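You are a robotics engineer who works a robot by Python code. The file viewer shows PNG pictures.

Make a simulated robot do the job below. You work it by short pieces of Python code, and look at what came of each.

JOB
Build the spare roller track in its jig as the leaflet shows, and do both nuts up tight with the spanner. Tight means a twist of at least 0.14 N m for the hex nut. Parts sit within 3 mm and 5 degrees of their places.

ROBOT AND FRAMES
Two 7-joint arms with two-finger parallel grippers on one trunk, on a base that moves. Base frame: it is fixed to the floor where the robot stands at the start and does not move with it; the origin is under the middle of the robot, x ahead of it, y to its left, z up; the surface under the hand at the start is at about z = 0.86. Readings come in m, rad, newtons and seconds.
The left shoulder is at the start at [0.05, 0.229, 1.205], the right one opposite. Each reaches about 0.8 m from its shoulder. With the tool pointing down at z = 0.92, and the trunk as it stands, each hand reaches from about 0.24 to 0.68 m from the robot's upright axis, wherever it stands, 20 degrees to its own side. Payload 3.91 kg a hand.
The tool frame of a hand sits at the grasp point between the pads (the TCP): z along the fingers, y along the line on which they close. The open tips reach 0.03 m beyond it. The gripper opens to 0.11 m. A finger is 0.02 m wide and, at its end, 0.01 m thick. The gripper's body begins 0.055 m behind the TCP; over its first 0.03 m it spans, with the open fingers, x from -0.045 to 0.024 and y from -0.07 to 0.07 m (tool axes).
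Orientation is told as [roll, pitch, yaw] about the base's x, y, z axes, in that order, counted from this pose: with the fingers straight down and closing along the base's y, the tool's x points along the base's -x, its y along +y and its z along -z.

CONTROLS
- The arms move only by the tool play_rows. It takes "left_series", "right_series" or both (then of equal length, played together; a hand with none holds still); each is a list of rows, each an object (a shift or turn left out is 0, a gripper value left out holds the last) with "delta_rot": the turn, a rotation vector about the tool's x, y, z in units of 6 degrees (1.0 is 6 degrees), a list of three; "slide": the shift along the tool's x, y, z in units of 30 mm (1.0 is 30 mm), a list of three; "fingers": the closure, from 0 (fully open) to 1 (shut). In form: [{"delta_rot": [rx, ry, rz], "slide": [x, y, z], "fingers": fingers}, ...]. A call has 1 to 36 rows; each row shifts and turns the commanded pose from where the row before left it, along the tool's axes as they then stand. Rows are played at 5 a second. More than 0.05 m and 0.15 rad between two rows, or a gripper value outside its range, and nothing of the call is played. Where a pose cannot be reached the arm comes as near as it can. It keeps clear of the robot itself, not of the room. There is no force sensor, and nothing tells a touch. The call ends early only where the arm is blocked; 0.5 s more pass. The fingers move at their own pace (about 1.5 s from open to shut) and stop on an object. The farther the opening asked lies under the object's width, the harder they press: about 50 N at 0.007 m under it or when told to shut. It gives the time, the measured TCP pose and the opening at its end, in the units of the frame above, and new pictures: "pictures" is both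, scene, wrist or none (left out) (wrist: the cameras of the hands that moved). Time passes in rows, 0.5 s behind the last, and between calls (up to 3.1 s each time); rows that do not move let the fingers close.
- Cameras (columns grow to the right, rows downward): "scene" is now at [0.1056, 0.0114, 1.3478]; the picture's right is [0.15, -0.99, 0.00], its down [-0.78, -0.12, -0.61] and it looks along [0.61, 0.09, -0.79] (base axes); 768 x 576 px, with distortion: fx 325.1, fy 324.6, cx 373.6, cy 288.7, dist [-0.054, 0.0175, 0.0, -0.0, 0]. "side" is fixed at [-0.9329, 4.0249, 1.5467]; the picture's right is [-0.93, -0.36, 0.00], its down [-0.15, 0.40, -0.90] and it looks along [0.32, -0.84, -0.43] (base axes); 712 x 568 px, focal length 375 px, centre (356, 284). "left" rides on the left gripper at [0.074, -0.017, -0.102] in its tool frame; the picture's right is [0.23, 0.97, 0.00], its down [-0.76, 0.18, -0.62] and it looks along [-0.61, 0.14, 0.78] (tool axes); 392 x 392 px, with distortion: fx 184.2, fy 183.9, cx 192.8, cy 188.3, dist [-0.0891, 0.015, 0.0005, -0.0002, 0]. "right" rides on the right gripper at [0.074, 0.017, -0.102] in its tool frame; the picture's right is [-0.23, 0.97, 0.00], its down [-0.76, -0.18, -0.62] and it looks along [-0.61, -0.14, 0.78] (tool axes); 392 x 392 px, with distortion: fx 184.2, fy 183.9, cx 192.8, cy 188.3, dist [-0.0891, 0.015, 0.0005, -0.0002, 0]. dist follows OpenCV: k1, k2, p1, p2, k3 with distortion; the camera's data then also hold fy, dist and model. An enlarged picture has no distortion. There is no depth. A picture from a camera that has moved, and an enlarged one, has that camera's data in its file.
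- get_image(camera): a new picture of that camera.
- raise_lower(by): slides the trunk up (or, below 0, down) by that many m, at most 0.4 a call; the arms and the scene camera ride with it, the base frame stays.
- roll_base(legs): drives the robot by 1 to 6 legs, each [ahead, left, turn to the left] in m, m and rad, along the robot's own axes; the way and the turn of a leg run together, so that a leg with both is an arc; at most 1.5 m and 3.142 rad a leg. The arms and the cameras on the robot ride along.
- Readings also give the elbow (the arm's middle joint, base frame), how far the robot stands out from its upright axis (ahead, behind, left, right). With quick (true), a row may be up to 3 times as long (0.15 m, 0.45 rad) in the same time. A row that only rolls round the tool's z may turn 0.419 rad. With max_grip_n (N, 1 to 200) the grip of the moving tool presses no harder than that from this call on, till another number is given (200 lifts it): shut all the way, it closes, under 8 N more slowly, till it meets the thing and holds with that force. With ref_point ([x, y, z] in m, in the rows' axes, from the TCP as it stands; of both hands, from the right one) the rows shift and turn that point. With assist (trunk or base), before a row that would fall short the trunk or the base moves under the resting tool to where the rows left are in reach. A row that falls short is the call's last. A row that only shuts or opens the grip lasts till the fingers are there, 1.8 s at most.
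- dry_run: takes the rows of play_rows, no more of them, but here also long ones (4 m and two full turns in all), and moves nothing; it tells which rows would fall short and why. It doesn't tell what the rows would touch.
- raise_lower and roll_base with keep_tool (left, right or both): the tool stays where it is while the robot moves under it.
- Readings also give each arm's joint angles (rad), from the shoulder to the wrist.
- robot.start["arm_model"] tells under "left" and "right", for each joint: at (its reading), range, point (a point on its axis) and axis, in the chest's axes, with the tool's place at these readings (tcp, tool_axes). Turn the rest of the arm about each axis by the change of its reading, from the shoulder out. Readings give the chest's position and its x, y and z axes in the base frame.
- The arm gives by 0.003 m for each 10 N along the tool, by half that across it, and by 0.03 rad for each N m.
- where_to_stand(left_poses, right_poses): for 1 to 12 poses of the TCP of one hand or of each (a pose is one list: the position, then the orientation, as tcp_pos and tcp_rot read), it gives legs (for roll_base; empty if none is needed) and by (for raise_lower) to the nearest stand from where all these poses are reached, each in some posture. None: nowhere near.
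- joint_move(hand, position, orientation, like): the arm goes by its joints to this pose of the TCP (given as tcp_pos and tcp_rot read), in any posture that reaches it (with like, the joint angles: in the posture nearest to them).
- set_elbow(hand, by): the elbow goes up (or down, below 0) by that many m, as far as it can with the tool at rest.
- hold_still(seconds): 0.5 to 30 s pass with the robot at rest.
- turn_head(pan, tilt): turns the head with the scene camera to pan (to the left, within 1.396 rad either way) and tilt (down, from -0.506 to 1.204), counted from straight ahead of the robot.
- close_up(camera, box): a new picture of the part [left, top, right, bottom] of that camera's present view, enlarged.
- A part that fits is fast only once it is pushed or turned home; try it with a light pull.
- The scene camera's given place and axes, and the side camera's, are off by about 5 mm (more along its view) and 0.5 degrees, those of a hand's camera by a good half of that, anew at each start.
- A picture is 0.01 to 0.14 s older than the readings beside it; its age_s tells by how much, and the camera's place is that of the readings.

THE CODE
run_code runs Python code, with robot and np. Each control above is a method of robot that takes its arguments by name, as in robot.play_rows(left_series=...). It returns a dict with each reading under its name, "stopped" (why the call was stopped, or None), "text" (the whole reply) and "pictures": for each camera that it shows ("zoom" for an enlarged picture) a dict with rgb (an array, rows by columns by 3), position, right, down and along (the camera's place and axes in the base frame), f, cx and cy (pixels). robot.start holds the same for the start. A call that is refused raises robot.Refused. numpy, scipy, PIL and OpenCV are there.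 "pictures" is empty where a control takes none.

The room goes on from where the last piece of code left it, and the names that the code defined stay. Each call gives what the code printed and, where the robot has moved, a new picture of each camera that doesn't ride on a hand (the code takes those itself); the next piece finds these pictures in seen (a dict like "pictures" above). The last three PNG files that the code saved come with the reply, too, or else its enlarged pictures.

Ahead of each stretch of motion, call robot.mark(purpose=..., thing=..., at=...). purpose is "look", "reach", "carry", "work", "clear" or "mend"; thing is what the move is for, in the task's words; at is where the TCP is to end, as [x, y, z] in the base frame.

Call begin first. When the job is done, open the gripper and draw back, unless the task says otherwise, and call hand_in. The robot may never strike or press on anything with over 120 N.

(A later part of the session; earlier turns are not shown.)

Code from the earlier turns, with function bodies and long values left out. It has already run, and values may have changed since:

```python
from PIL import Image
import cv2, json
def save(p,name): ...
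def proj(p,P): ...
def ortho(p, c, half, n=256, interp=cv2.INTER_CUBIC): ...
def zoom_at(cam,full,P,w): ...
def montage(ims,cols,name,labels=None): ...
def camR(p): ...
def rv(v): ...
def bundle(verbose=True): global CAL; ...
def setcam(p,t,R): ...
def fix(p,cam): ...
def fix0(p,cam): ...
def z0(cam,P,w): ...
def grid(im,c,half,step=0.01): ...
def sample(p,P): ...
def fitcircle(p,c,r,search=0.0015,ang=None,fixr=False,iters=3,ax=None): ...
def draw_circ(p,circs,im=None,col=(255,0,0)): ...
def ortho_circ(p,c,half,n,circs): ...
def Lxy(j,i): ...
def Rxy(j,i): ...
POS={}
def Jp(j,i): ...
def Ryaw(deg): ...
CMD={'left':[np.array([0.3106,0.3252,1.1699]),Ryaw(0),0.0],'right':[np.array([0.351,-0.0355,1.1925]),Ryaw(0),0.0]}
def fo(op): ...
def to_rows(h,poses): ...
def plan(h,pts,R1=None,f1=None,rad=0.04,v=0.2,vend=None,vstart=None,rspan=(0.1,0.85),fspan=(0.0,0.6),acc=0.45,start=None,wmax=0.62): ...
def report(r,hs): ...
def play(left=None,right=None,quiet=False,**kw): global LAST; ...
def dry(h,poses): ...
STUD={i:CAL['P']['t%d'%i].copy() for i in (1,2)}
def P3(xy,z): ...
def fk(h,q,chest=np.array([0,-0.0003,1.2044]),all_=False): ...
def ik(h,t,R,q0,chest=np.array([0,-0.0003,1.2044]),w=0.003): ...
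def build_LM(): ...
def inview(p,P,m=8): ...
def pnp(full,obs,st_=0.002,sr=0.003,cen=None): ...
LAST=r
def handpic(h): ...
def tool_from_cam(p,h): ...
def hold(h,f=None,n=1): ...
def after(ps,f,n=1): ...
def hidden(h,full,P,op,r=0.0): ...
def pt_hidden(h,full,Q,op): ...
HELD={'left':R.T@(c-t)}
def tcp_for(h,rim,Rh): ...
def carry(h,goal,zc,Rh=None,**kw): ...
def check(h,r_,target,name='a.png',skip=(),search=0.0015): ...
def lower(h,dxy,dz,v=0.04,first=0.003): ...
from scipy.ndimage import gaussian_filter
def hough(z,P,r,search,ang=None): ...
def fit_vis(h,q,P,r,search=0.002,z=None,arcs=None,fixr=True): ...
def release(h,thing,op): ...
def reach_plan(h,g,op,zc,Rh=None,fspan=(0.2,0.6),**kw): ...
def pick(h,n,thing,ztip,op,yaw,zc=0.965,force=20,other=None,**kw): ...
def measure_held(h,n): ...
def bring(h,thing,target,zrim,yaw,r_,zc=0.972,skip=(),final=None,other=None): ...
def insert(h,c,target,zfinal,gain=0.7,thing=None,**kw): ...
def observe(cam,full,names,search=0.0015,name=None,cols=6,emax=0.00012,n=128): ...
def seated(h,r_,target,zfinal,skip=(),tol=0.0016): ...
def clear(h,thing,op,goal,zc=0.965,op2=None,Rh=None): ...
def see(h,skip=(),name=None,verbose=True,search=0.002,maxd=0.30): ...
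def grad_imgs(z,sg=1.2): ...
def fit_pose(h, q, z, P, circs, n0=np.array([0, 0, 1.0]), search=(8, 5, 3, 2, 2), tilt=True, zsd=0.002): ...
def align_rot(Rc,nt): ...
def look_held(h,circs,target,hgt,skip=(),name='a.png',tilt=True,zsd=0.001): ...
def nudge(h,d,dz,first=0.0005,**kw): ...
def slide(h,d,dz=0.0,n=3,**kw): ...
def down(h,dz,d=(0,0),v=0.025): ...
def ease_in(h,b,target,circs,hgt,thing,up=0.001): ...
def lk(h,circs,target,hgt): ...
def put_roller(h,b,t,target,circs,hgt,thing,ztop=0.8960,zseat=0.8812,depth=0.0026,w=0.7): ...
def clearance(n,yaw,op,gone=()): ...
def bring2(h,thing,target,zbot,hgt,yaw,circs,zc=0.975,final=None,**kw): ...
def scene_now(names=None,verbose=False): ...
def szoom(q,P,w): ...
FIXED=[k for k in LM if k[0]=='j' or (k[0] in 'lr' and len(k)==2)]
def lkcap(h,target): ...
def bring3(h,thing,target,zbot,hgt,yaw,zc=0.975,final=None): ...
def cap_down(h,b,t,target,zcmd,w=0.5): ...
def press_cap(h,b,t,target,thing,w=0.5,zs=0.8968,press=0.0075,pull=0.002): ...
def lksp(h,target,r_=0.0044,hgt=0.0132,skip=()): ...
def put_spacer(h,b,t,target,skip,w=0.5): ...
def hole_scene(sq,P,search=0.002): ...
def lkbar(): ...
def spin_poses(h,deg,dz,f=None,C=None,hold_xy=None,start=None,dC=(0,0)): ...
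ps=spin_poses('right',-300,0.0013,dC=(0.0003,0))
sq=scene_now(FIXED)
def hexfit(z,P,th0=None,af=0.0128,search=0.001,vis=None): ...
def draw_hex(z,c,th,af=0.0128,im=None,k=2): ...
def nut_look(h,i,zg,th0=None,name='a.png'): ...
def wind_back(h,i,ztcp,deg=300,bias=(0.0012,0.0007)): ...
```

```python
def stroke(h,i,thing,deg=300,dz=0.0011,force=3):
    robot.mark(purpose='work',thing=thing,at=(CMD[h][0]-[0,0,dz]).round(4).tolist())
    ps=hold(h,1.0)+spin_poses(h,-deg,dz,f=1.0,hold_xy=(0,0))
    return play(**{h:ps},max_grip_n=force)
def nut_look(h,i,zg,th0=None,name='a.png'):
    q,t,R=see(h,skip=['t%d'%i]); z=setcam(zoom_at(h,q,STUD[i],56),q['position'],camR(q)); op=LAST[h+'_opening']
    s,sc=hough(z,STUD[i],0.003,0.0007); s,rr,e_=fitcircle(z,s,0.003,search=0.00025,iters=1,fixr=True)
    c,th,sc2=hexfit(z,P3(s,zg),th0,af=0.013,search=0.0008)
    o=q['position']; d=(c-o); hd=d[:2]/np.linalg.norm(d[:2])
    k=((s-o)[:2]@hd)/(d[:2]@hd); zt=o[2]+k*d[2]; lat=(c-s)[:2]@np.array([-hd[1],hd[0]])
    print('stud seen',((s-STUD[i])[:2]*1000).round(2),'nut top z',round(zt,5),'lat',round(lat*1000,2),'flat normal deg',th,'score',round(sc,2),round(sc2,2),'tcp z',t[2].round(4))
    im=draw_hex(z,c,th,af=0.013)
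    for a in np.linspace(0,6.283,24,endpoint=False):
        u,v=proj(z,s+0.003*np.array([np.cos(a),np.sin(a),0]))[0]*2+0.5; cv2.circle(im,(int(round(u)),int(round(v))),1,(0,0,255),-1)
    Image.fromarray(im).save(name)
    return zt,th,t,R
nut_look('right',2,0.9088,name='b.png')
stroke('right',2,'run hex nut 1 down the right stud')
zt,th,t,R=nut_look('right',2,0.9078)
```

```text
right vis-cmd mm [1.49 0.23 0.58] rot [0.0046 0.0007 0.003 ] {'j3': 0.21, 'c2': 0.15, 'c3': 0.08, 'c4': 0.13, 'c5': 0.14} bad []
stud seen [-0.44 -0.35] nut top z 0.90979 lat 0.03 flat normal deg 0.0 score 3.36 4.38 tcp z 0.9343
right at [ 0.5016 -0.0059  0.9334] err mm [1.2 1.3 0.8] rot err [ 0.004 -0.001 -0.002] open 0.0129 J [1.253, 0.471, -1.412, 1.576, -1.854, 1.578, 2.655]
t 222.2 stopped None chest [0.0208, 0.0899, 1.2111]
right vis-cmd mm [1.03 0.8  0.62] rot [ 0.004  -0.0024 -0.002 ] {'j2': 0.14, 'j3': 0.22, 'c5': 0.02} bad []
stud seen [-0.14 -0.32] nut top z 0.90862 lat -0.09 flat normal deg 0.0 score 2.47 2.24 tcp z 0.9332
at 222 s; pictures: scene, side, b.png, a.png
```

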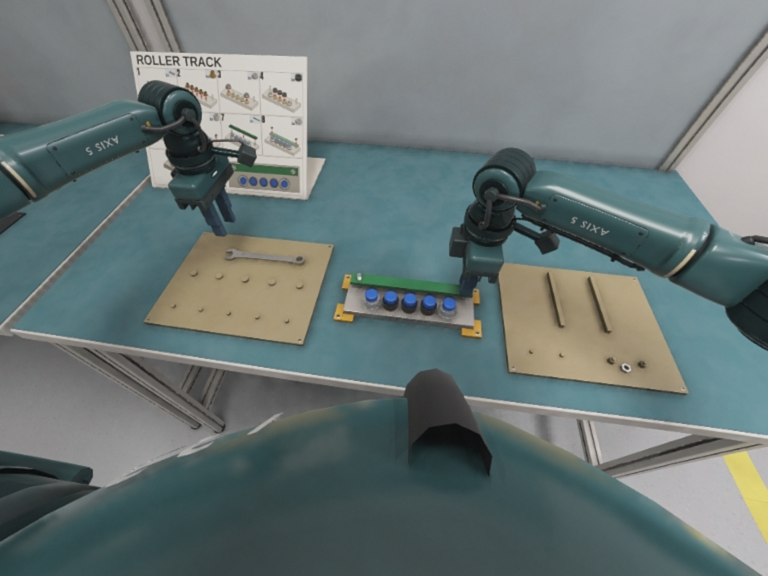

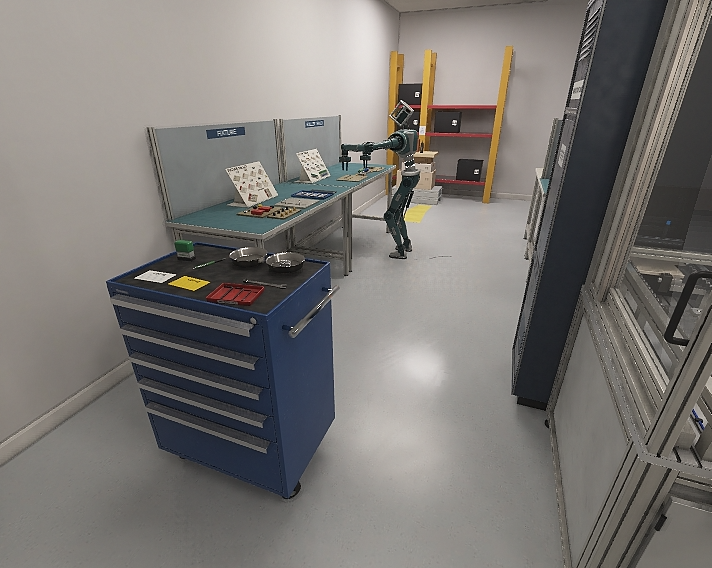

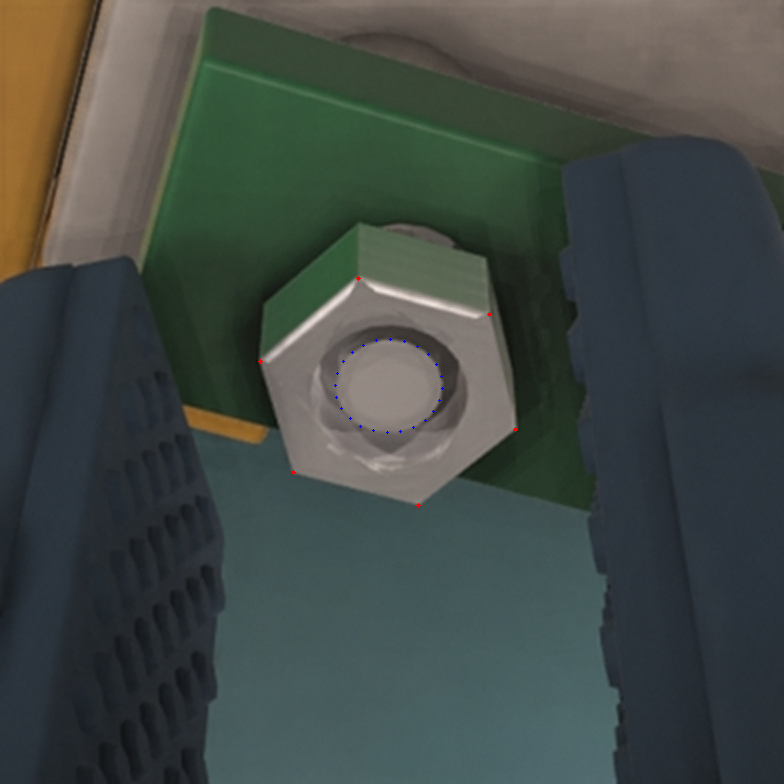

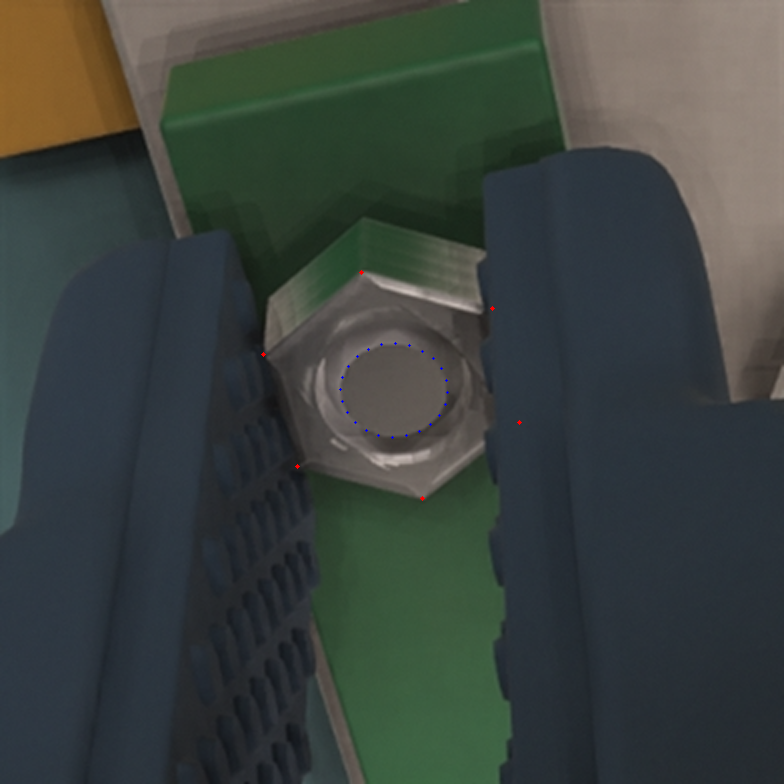

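```python
qA,tA,RA=see('right',skip=['t2']); zA=setcam(zoom_at('right',qA,STUD[2],56),qA['position'],camR(qA))
wind_back('right',2,0.9327)
zt,th,t,R=nut_look('right',2,0.9086)
qB,tB,RB=see('right',skip=['t2']); zB=setcam(zoom_at('right',qB,STUD[2],56),qB['position'],camR(qB))
sq=scene_now(FIXED); zS=szoom(sq,STUD[2],100)
cc=np.array([0.4965,-0.014,0.8992])
montage([grid(ortho(z_,cc,0.014,420),cc,0.014,0.005) for z_ in (zA,zB,zS)],3,'b.png')
```

```text
right vis-cmd mm [1.04 0.8  0.63] rot [ 0.004  -0.0023 -0.002 ] {'j2': 0.14, 'j3': 0.22, 'c5': 0.02} bad []
right at [ 0.5025 -0.0049  0.9343] err mm [2.1 2.3 1.6] rot err [ 0.003 -0.001  0.   ] open 0.0228 J [1.433, 0.476, -1.658, 1.573, -1.695, 1.419, -2.553]
t 226.1 stopped None chest [0.0207, 0.0899, 1.211]
right vis-cmd mm [1.74 0.22 0.84] rot [ 0.0012 -0.0005 -0.002 ] {'j3': 0.15, 'c2': 0.04, 'c3': 0.11, 'c4': 0.07, 'c5': 0.11} bad []
stud seen [-0.09 -0.2 ] nut top z 0.90871 lat 0.03 flat normal deg 0.0 score 3.41 4.55 tcp z 0.9335
right vis-cmd mm [1.75 0.22 0.84] rot [ 0.0011 -0.0005 -0.002 ] {'j3': 0.15, 'c2': 0.04, 'c3': 0.11, 'c4': 0.07, 'c5': 0.1} bad []
at 226 s; pictures: scene, side, a.png, b.png
```

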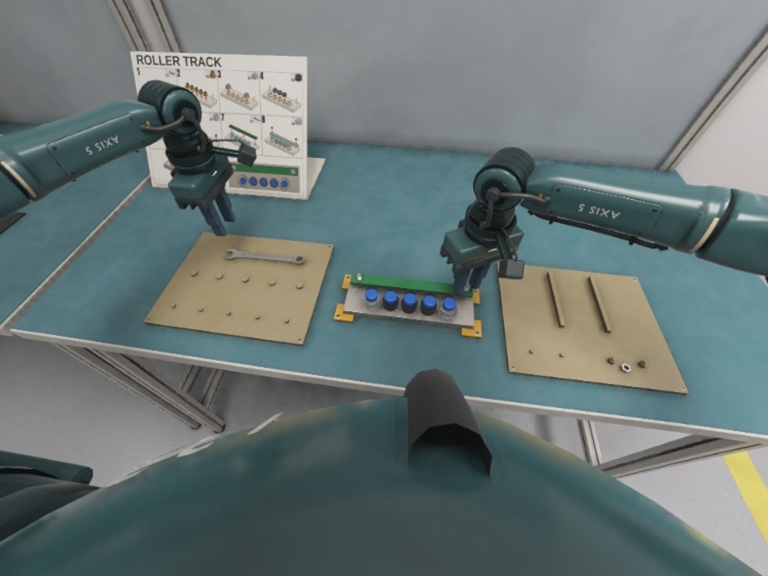

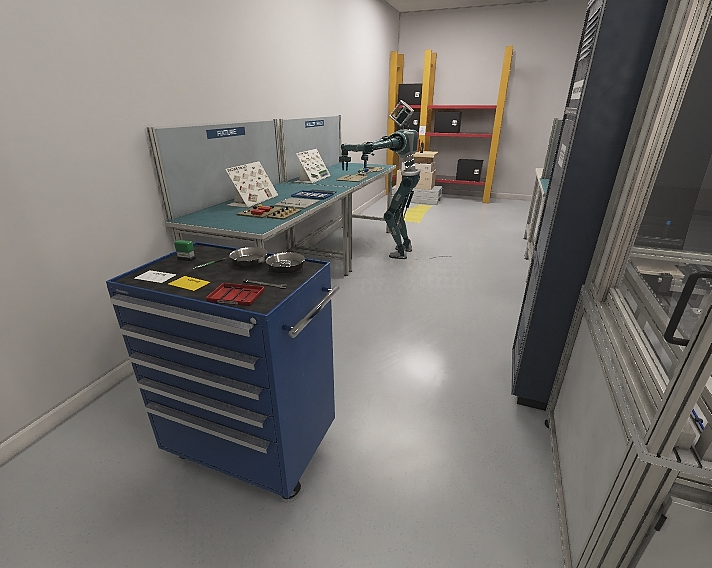

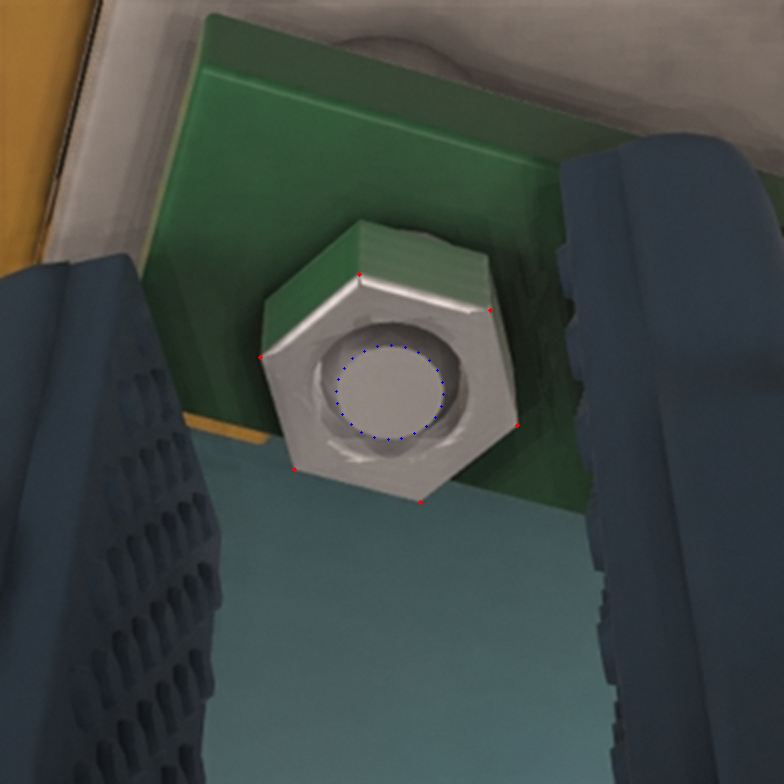

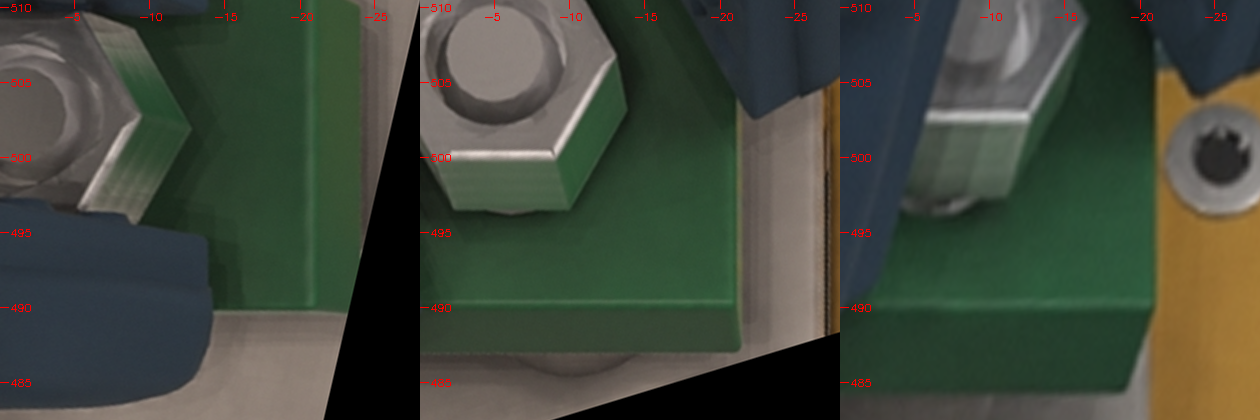

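```python
stroke('right',2,'run hex nut 1 down the right stud',dz=0.00104)
wind_back('right',2,0.9317)
zt,th,t,R=nut_look('right',2,0.9077,name='b.png')
stroke('right',2,'run hex nut 1 down the right stud',dz=0.00104)
zt,th,t,R=nut_look('right',2,0.9067)
```

```text
right at [ 0.5011 -0.0052  0.9327] err mm [0.7 2.  1. ] rot err [ 0.003 -0.    -0.005] open 0.0127 J [1.241, 0.468, -1.4, 1.571, -1.862, 1.585, 2.653]
t 230.5 stopped None chest [0.0205, 0.09, 1.2116]
right at [ 0.5012 -0.0047  0.9325] err mm [0.8 2.5 0.8] rot err [ 0.003 -0.004  0.001] open 0.0229 J [1.445, 0.476, -1.676, 1.581, -1.688, 1.405, -2.545]
t 234.2 stopped None chest [0.0211, 0.0902, 1.2094]
right vis-cmd mm [ 0.26  1.27 -0.2 ] rot [ 0.0028 -0.0042 -0.0004] {'j3': 0.04, 'c2': 0.02, 'c3': 0.07, 'c4': 0.02, 'c5': 0.13} bad []
stud seen [-0.09 -0.27] nut top z 0.90762 lat 0.01 flat normal deg 0.0 score 2.88 4.58 tcp z 0.9315
right at [ 0.5019 -0.0053  0.9315] err mm [1.5 1.9 0.8] rot err [-0.001  0.    -0.004] open 0.0129 J [1.25, 0.466, -1.412, 1.569, -1.857, 1.581, 2.653]
t 238.5 stopped None chest [0.0211, 0.089, 1.212]
right vis-cmd mm [1.2  0.39 0.23] rot [-0.0035  0.0001 -0.0036] {'j2': 0.09, 'j3': 0.17, 'c5': 0.04} bad []
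stud seen [ 0.01 -0.22] nut top z 0.90641 lat 0.06 flat normal deg 0.0 score 2.74 2.5 tcp z 0.9309
at 238 s; pictures: scene, side, b.png, a.png
```

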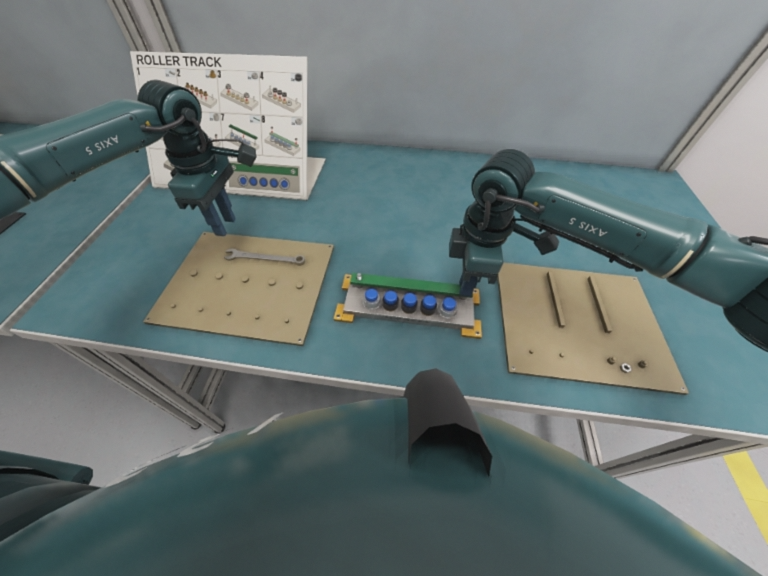

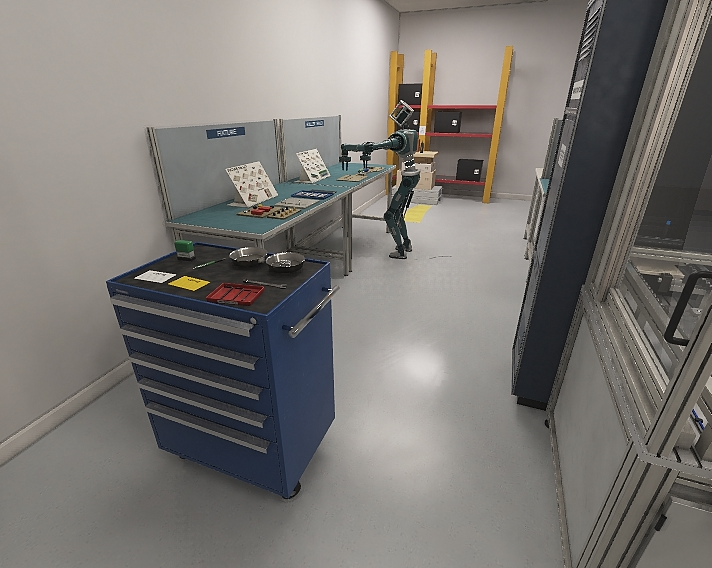

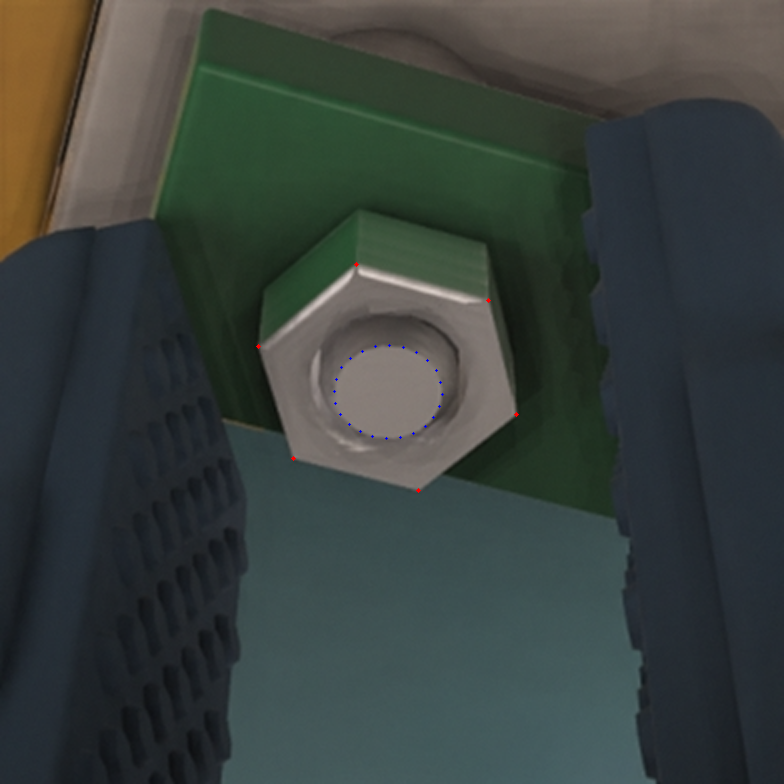

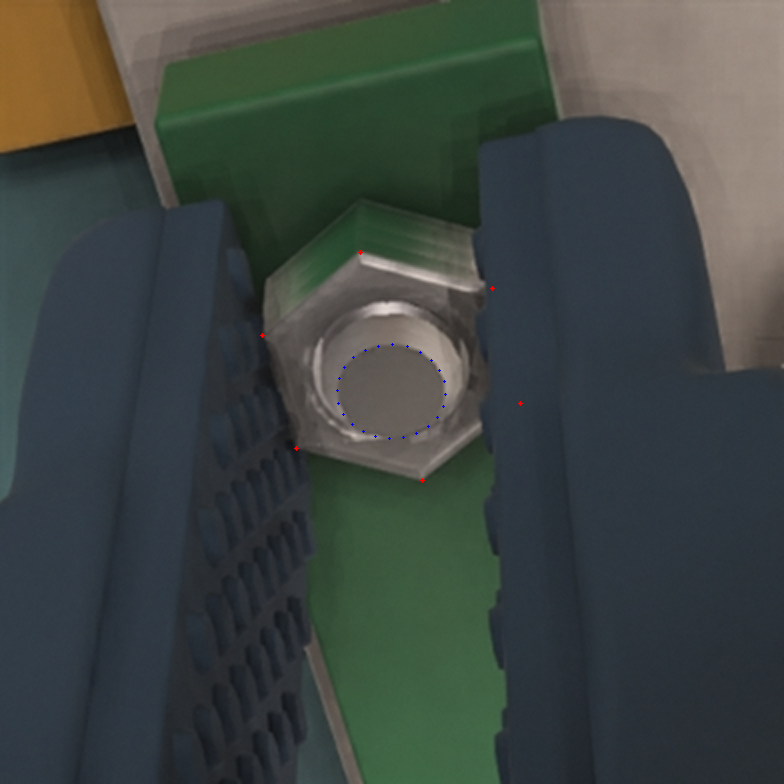

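```python
def yaw_of(R): return np.degrees(np.arctan2(-R[1,0],-R[0,0]))
def lag_of(th,R): return (th-(yaw_of(R)+90)+30)%60-30
def slow_turn(h,deg,close=False,force=3,rate=0.2):
    t0,R0_,_=CMD[h]; n=int(np.ceil(np.radians(deg)/rate)); dz=0.00125*deg/360
    ps=(hold(h,1.0) if close else [])+[(t0-[0,0,dz*(k+1)/n],rv([0,0,-np.radians(deg)*(k+1)/n])@R0_,1.0) for k in range(n)]
    return play(**{h:ps},max_grip_n=force)
wind_back('right',2,0.9316)
zt,th,t,R=nut_look('right',2,0.9065,name='b.png')
robot.mark(purpose='work',thing='run hex nut 1 down till it meets the bar',at=(CMD['right'][0]-[0,0,0.0007]).round(4).tolist())
slow_turn('right',150,close=True,rate=0.25)
zt,th,t,R=nut_look('right',2,0.9061); print('lag',lag_of(th,R))
```

```text
right at [ 0.5008 -0.0049  0.9322] err mm [0.4 2.3 0.6] rot err [ 0.003 -0.002  0.001] open 0.0228 J [1.431, 0.476, -1.663, 1.574, -1.695, 1.412, -2.555]
t 242.1 stopped None chest [0.0211, 0.089, 1.212]
right vis-cmd mm [ 1.16  0.77 -0.3 ] rot [ 0.0038 -0.      0.0005] {'j3': 0.01, 'c2': 0.07, 'c3': 0.09, 'c4': 0.03, 'c5': 0.14} bad []
stud seen [-0.06 -0.18] nut top z 0.90661 lat 0.03 flat normal deg 0.0 score 2.57 4.85 tcp z 0.9313
right at [ 0.501  -0.0052  0.9319] err mm [0.6 2.  0.8] rot err [0.    0.004 0.   ] open 0.013 J [1.374, 0.476, -1.581, 1.569, -1.742, 1.471, 0.056]
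t 246.2 stopped None chest [0.0213, 0.0903, 1.2116]
right vis-cmd mm [1.29 0.51 0.06] rot [-0.0008  0.003  -0.0027] {'j2': 0.31, 'c3': 0.07, 'c4': 0.11, 'c5': 0.12} bad []
stud seen [0.18 0.01] nut top z 0.90539 lat 0.29 flat normal deg 29.0 score 3.07 2.49 tcp z 0.9311
lag -0.8456435838107268
at 246 s; pictures: scene, side, b.png, a.png
```

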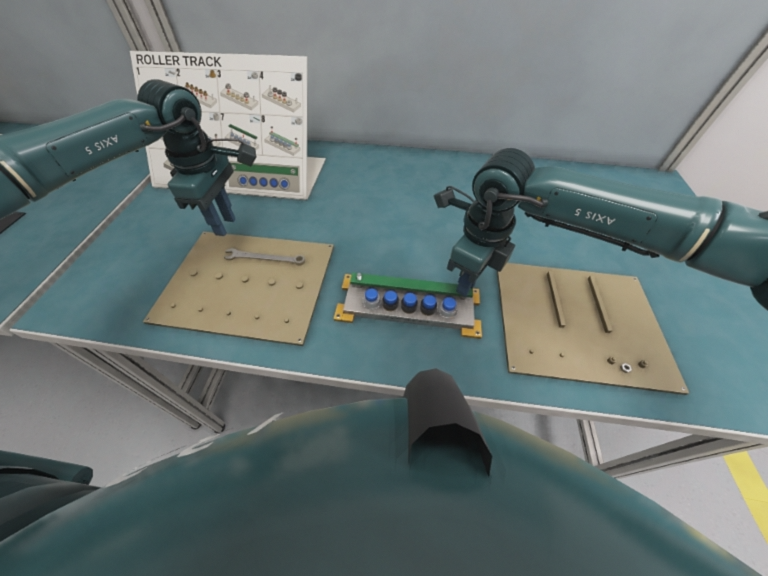

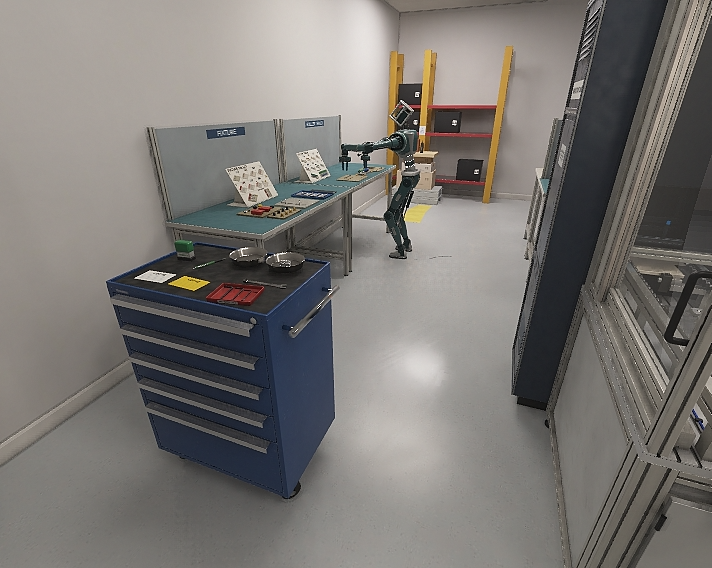

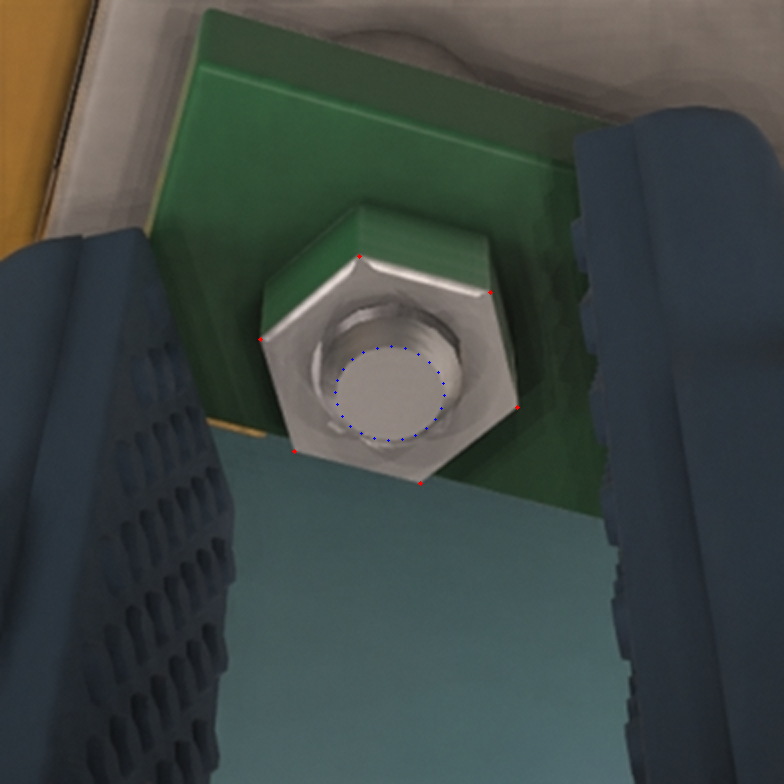

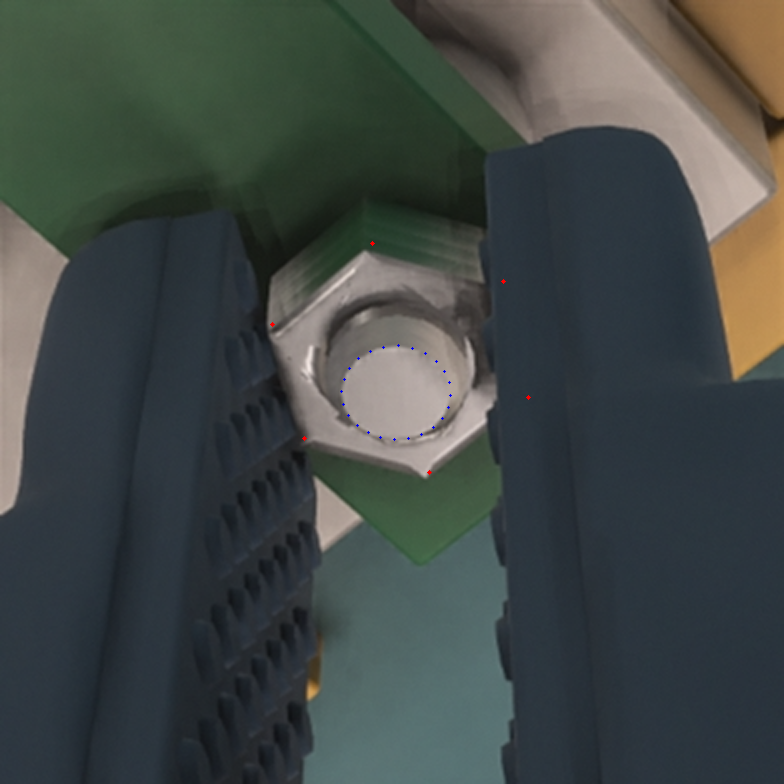

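```python
tot=150
for k in range(3):
    slow_turn('right',45); tot+=45
    zt,th,t,R=nut_look('right',2,0.9058); lag=lag_of(th,R); print('total',tot,'lag',lag)
    if abs(lag)>4 or LAST['right_opening']>0.0135: break
```

```text
right at [ 0.5003 -0.0062  0.9335] err mm [-0.1  1.   2.6] rot err [ 0.002  0.001 -0.001] open 0.0132 J [1.34, 0.476, -1.532, 1.573, -1.773, 1.503, 0.838]
t 248.0 stopped None chest [0.0209, 0.0903, 1.2117]
right vis-cmd mm [0.86 0.4  1.52] rot [ 0.0021 -0.0013 -0.0045] {'j2': 0.09, 'c1': 0.12, 'c2': 0.18, 'c3': 0.08, 'c4': 0.14} bad []
stud seen [-0.11 -0.18] nut top z 0.90492 lat -0.29 flat normal deg 50.0 score 3.81 2.61 tcp z 0.9324
total 195 lag 5.259281410354816
at 248 s; pictures: scene, side, a.png
```

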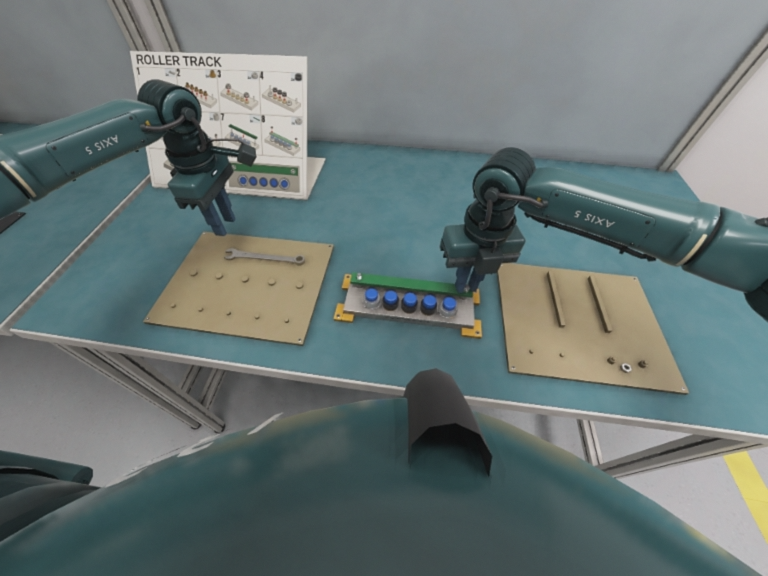

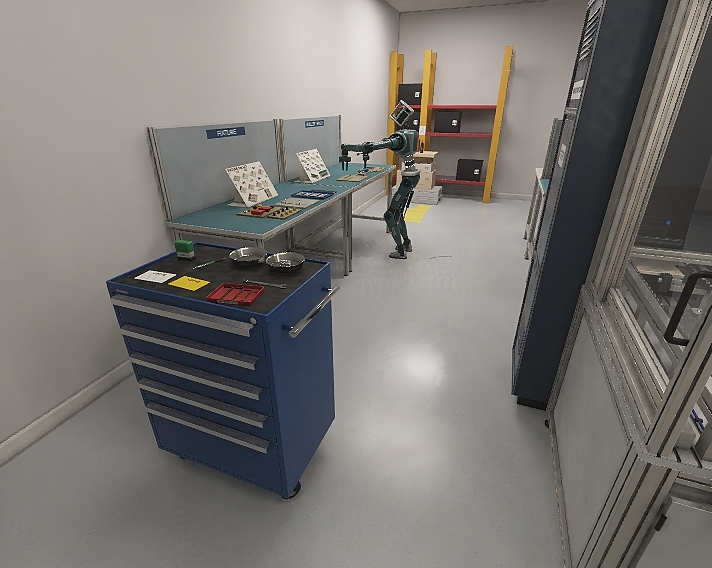

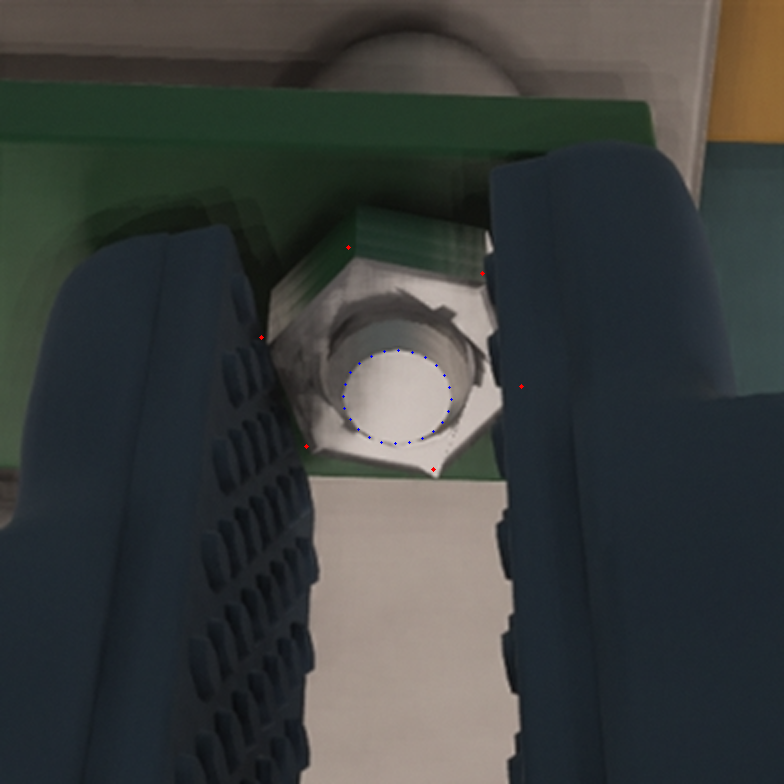

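```python
release('right','hex nut 1',0.024)
POS['nut1']=POS['nut1']-np.array([0.0003,0.0005])
pick('right','nut1','hex nut 2',0.0022,0.024,-120,zc=0.975,force=10,fspan=(0.3,0.6),rspan=(0.2,0.8))
assert 0.011<LAST['right_opening']<0.0137
sq=scene_now(FIXED); zS=szoom(sq,STUD[2],100); save(zS,'c.png')
c,th,sc=hexfit(zS,P3(STUD[2],0.9058),af=0.013); print('nut 1',((c-STUD[2])*1000).round(2),th)
Rh=Ryaw(30); goal=P3(STUD[1],0.9118+0.0058)-Rh@HELD['right']-np.array([0.0014,0.0007,0.0003])
robot.mark(purpose='carry',thing='hex nut 2 onto the left stud',at=(goal-[0,0,0.009]).round(4).tolist())
t0=CMD['right'][0]
ps=plan('right',[P3(t0,0.975),P3(goal,0.975),goal],R1=Rh,rad=0.035,vstart=(0.012,0.08),vend=(0.015,0.04),rspan=(0.08,0.88),wmax=0.7)
print(len(ps)); play(right=ps)
b,t,R=lksp('right',STUD[1],r_=0.0043,hgt=0.0058,skip=['t1','t2'])
```

```text
right at [ 0.398  -0.2712  0.8998] err mm [-0.5  0.7 -0.4] rot err [ 0.004 -0.001 -0.002] open 0.0124 J [1.183, 1.321, -1.534, 1.962, -1.791, 1.293, -0.377]
t 253.4 stopped None chest [0.021, 0.0902, 1.2117]
right vis-cmd mm [0.03 0.14 0.2 ] rot [ 0.0036  0.     -0.0025] {} bad []
nut1 in tool mm [ 0.81 -0.24 26.6 ] moved on tray [-0.07  0.56  0.  ] fit 0.07 63
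nut 1 [-0.2  -0.15 -3.05] 50.0
26
right at [0.5    0.1844 0.9449] err mm [-0.7  0.6  1. ] rot err [ 0.001 -0.002  0.   ] open 0.0125 J [1.403, -0.105, -1.576, 1.089, -1.724, 1.504, -2.468]
t 259.0 stopped None chest [0.0207, 0.0901, 1.2094]
right vis-cmd mm [-0.29  0.96 -0.82] rot [-0.0003  0.0009  0.001 ] {'j4': 0.16, 'c1': 0.08, 'c2': 0.02, 'c3': 0.07, 'c4': 0.05} bad []
bottom z 0.9107 off [-1.72  0.25] moved in hand [-0.09  0.14  0.  ]
at 259 s; pictures: scene, side, c.png, b.png, a.png
```

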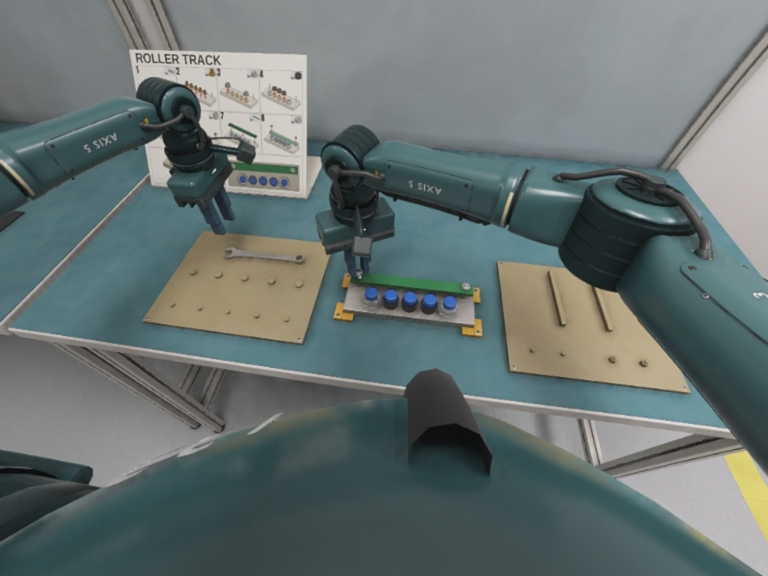

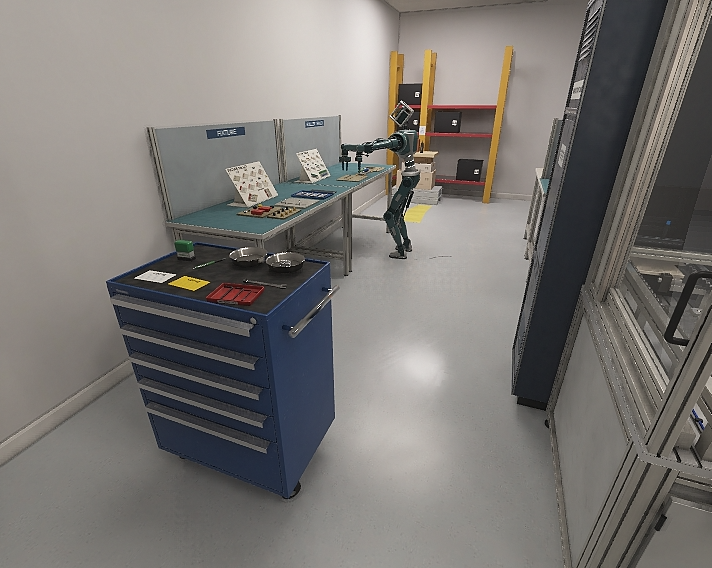

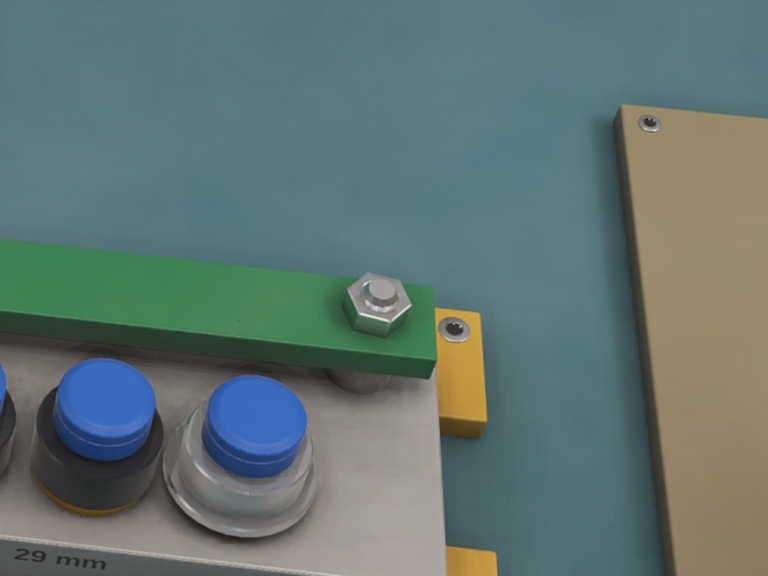

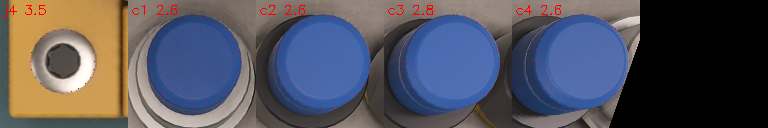

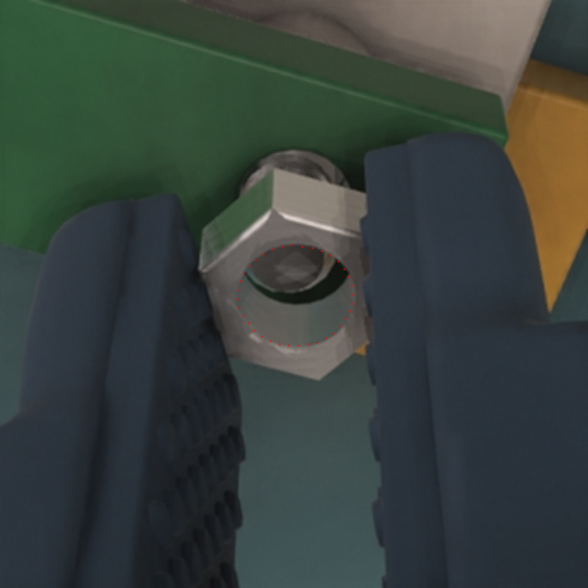

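```python
down('right',b[2]-0.9055,(0.001,-0.0002),v=0.012)
b,t,R=lksp('right',STUD[1],r_=0.0043,hgt=0.0058,skip=['t1','t2'])
```

```text
right at [0.5009 0.1851 0.9398] err mm [-0.8  1.5  1.1] rot err [0. 0. 0.] open 0.0125 J [1.398, -0.108, -1.58, 1.075, -1.728, 1.497, -2.475]
t 259.9 stopped None chest [0.0207, 0.09, 1.2094]
right vis-cmd mm [0.23 1.08 0.65] rot [-0.0004 -0.0013  0.0011] {'j4': 0.13, 'c1': 0.14, 'c2': 0.04, 'c3': 0.06, 'c4': 0.08} bad []
bottom z 0.907 off [-0.13  0.17] moved in hand [-0.04  0.07  0.  ]
at 260 s; pictures: scene, side, b.png, a.png
```

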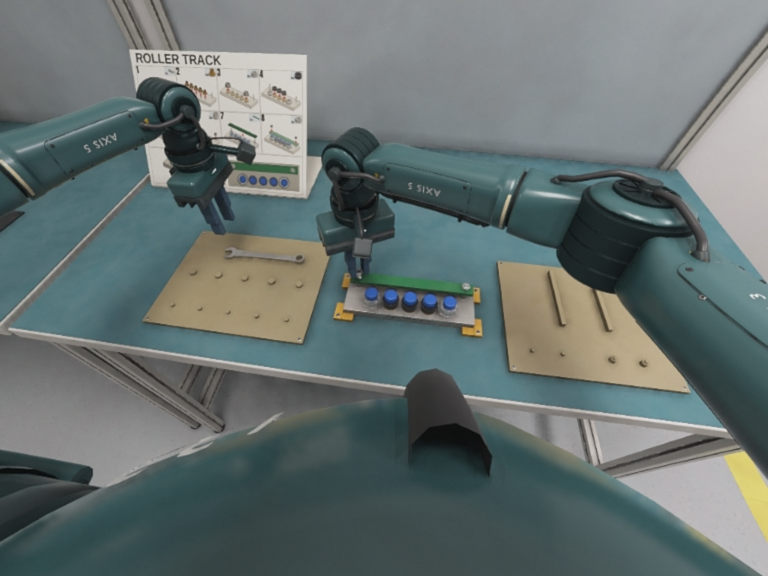

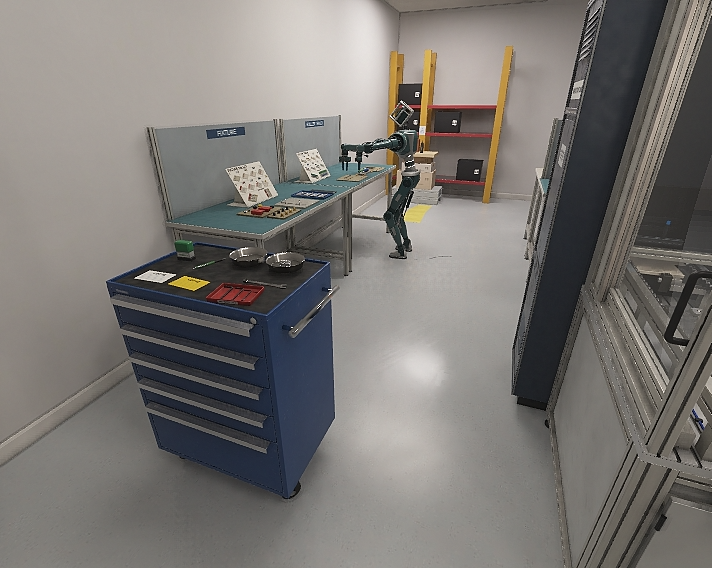

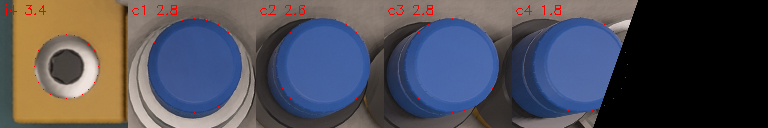

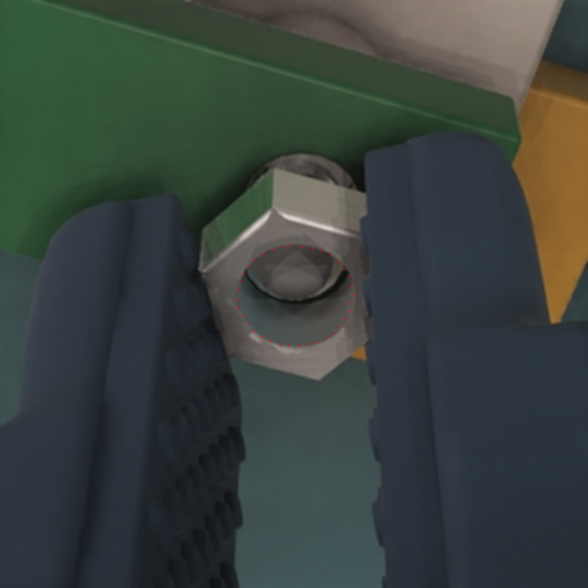

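```python
robot.mark(purpose='work',thing='run hex nut 2 down the left stud',at=(CMD['right'][0]-[0,0,0.006]).round(4).tolist())
t0=CMD['right'][0]
ps=plan('right',[t0-[0,0,0.0048]],v=0.012,acc=0.2); ps+=[ps[-1]]
ps+=spin_poses('right',-300,0.0012,start=ps[-1])
play(right=ps,max_grip_n=6)
zt,th,t,R=nut_look('right',1,0.9098); print('lag',lag_of(th,R))
```

```text
right at [0.5026 0.1846 0.935 ] err mm [1.7 0.8 2.3] rot err [ 0.001  0.001 -0.001] open 0.0127 J [1.199, -0.14, -1.269, 1.07, -2.063, 1.682, 2.695]
t 263.9 stopped None chest [0.0209, 0.0897, 1.2065]
right vis-cmd mm [0.68 1.08 2.32] rot [0.0009 0.0024 0.0018] {'j4': 0.25, 'c1': 0.04, 'c2': 0.18} bad []
stud seen [-0.   -0.19] nut top z 0.91061 lat -0.45 flat normal deg 0.0 score 1.25 2.24 tcp z 0.935
lag -0.10314406724668856
at 264 s; pictures: scene, side, a.png
```

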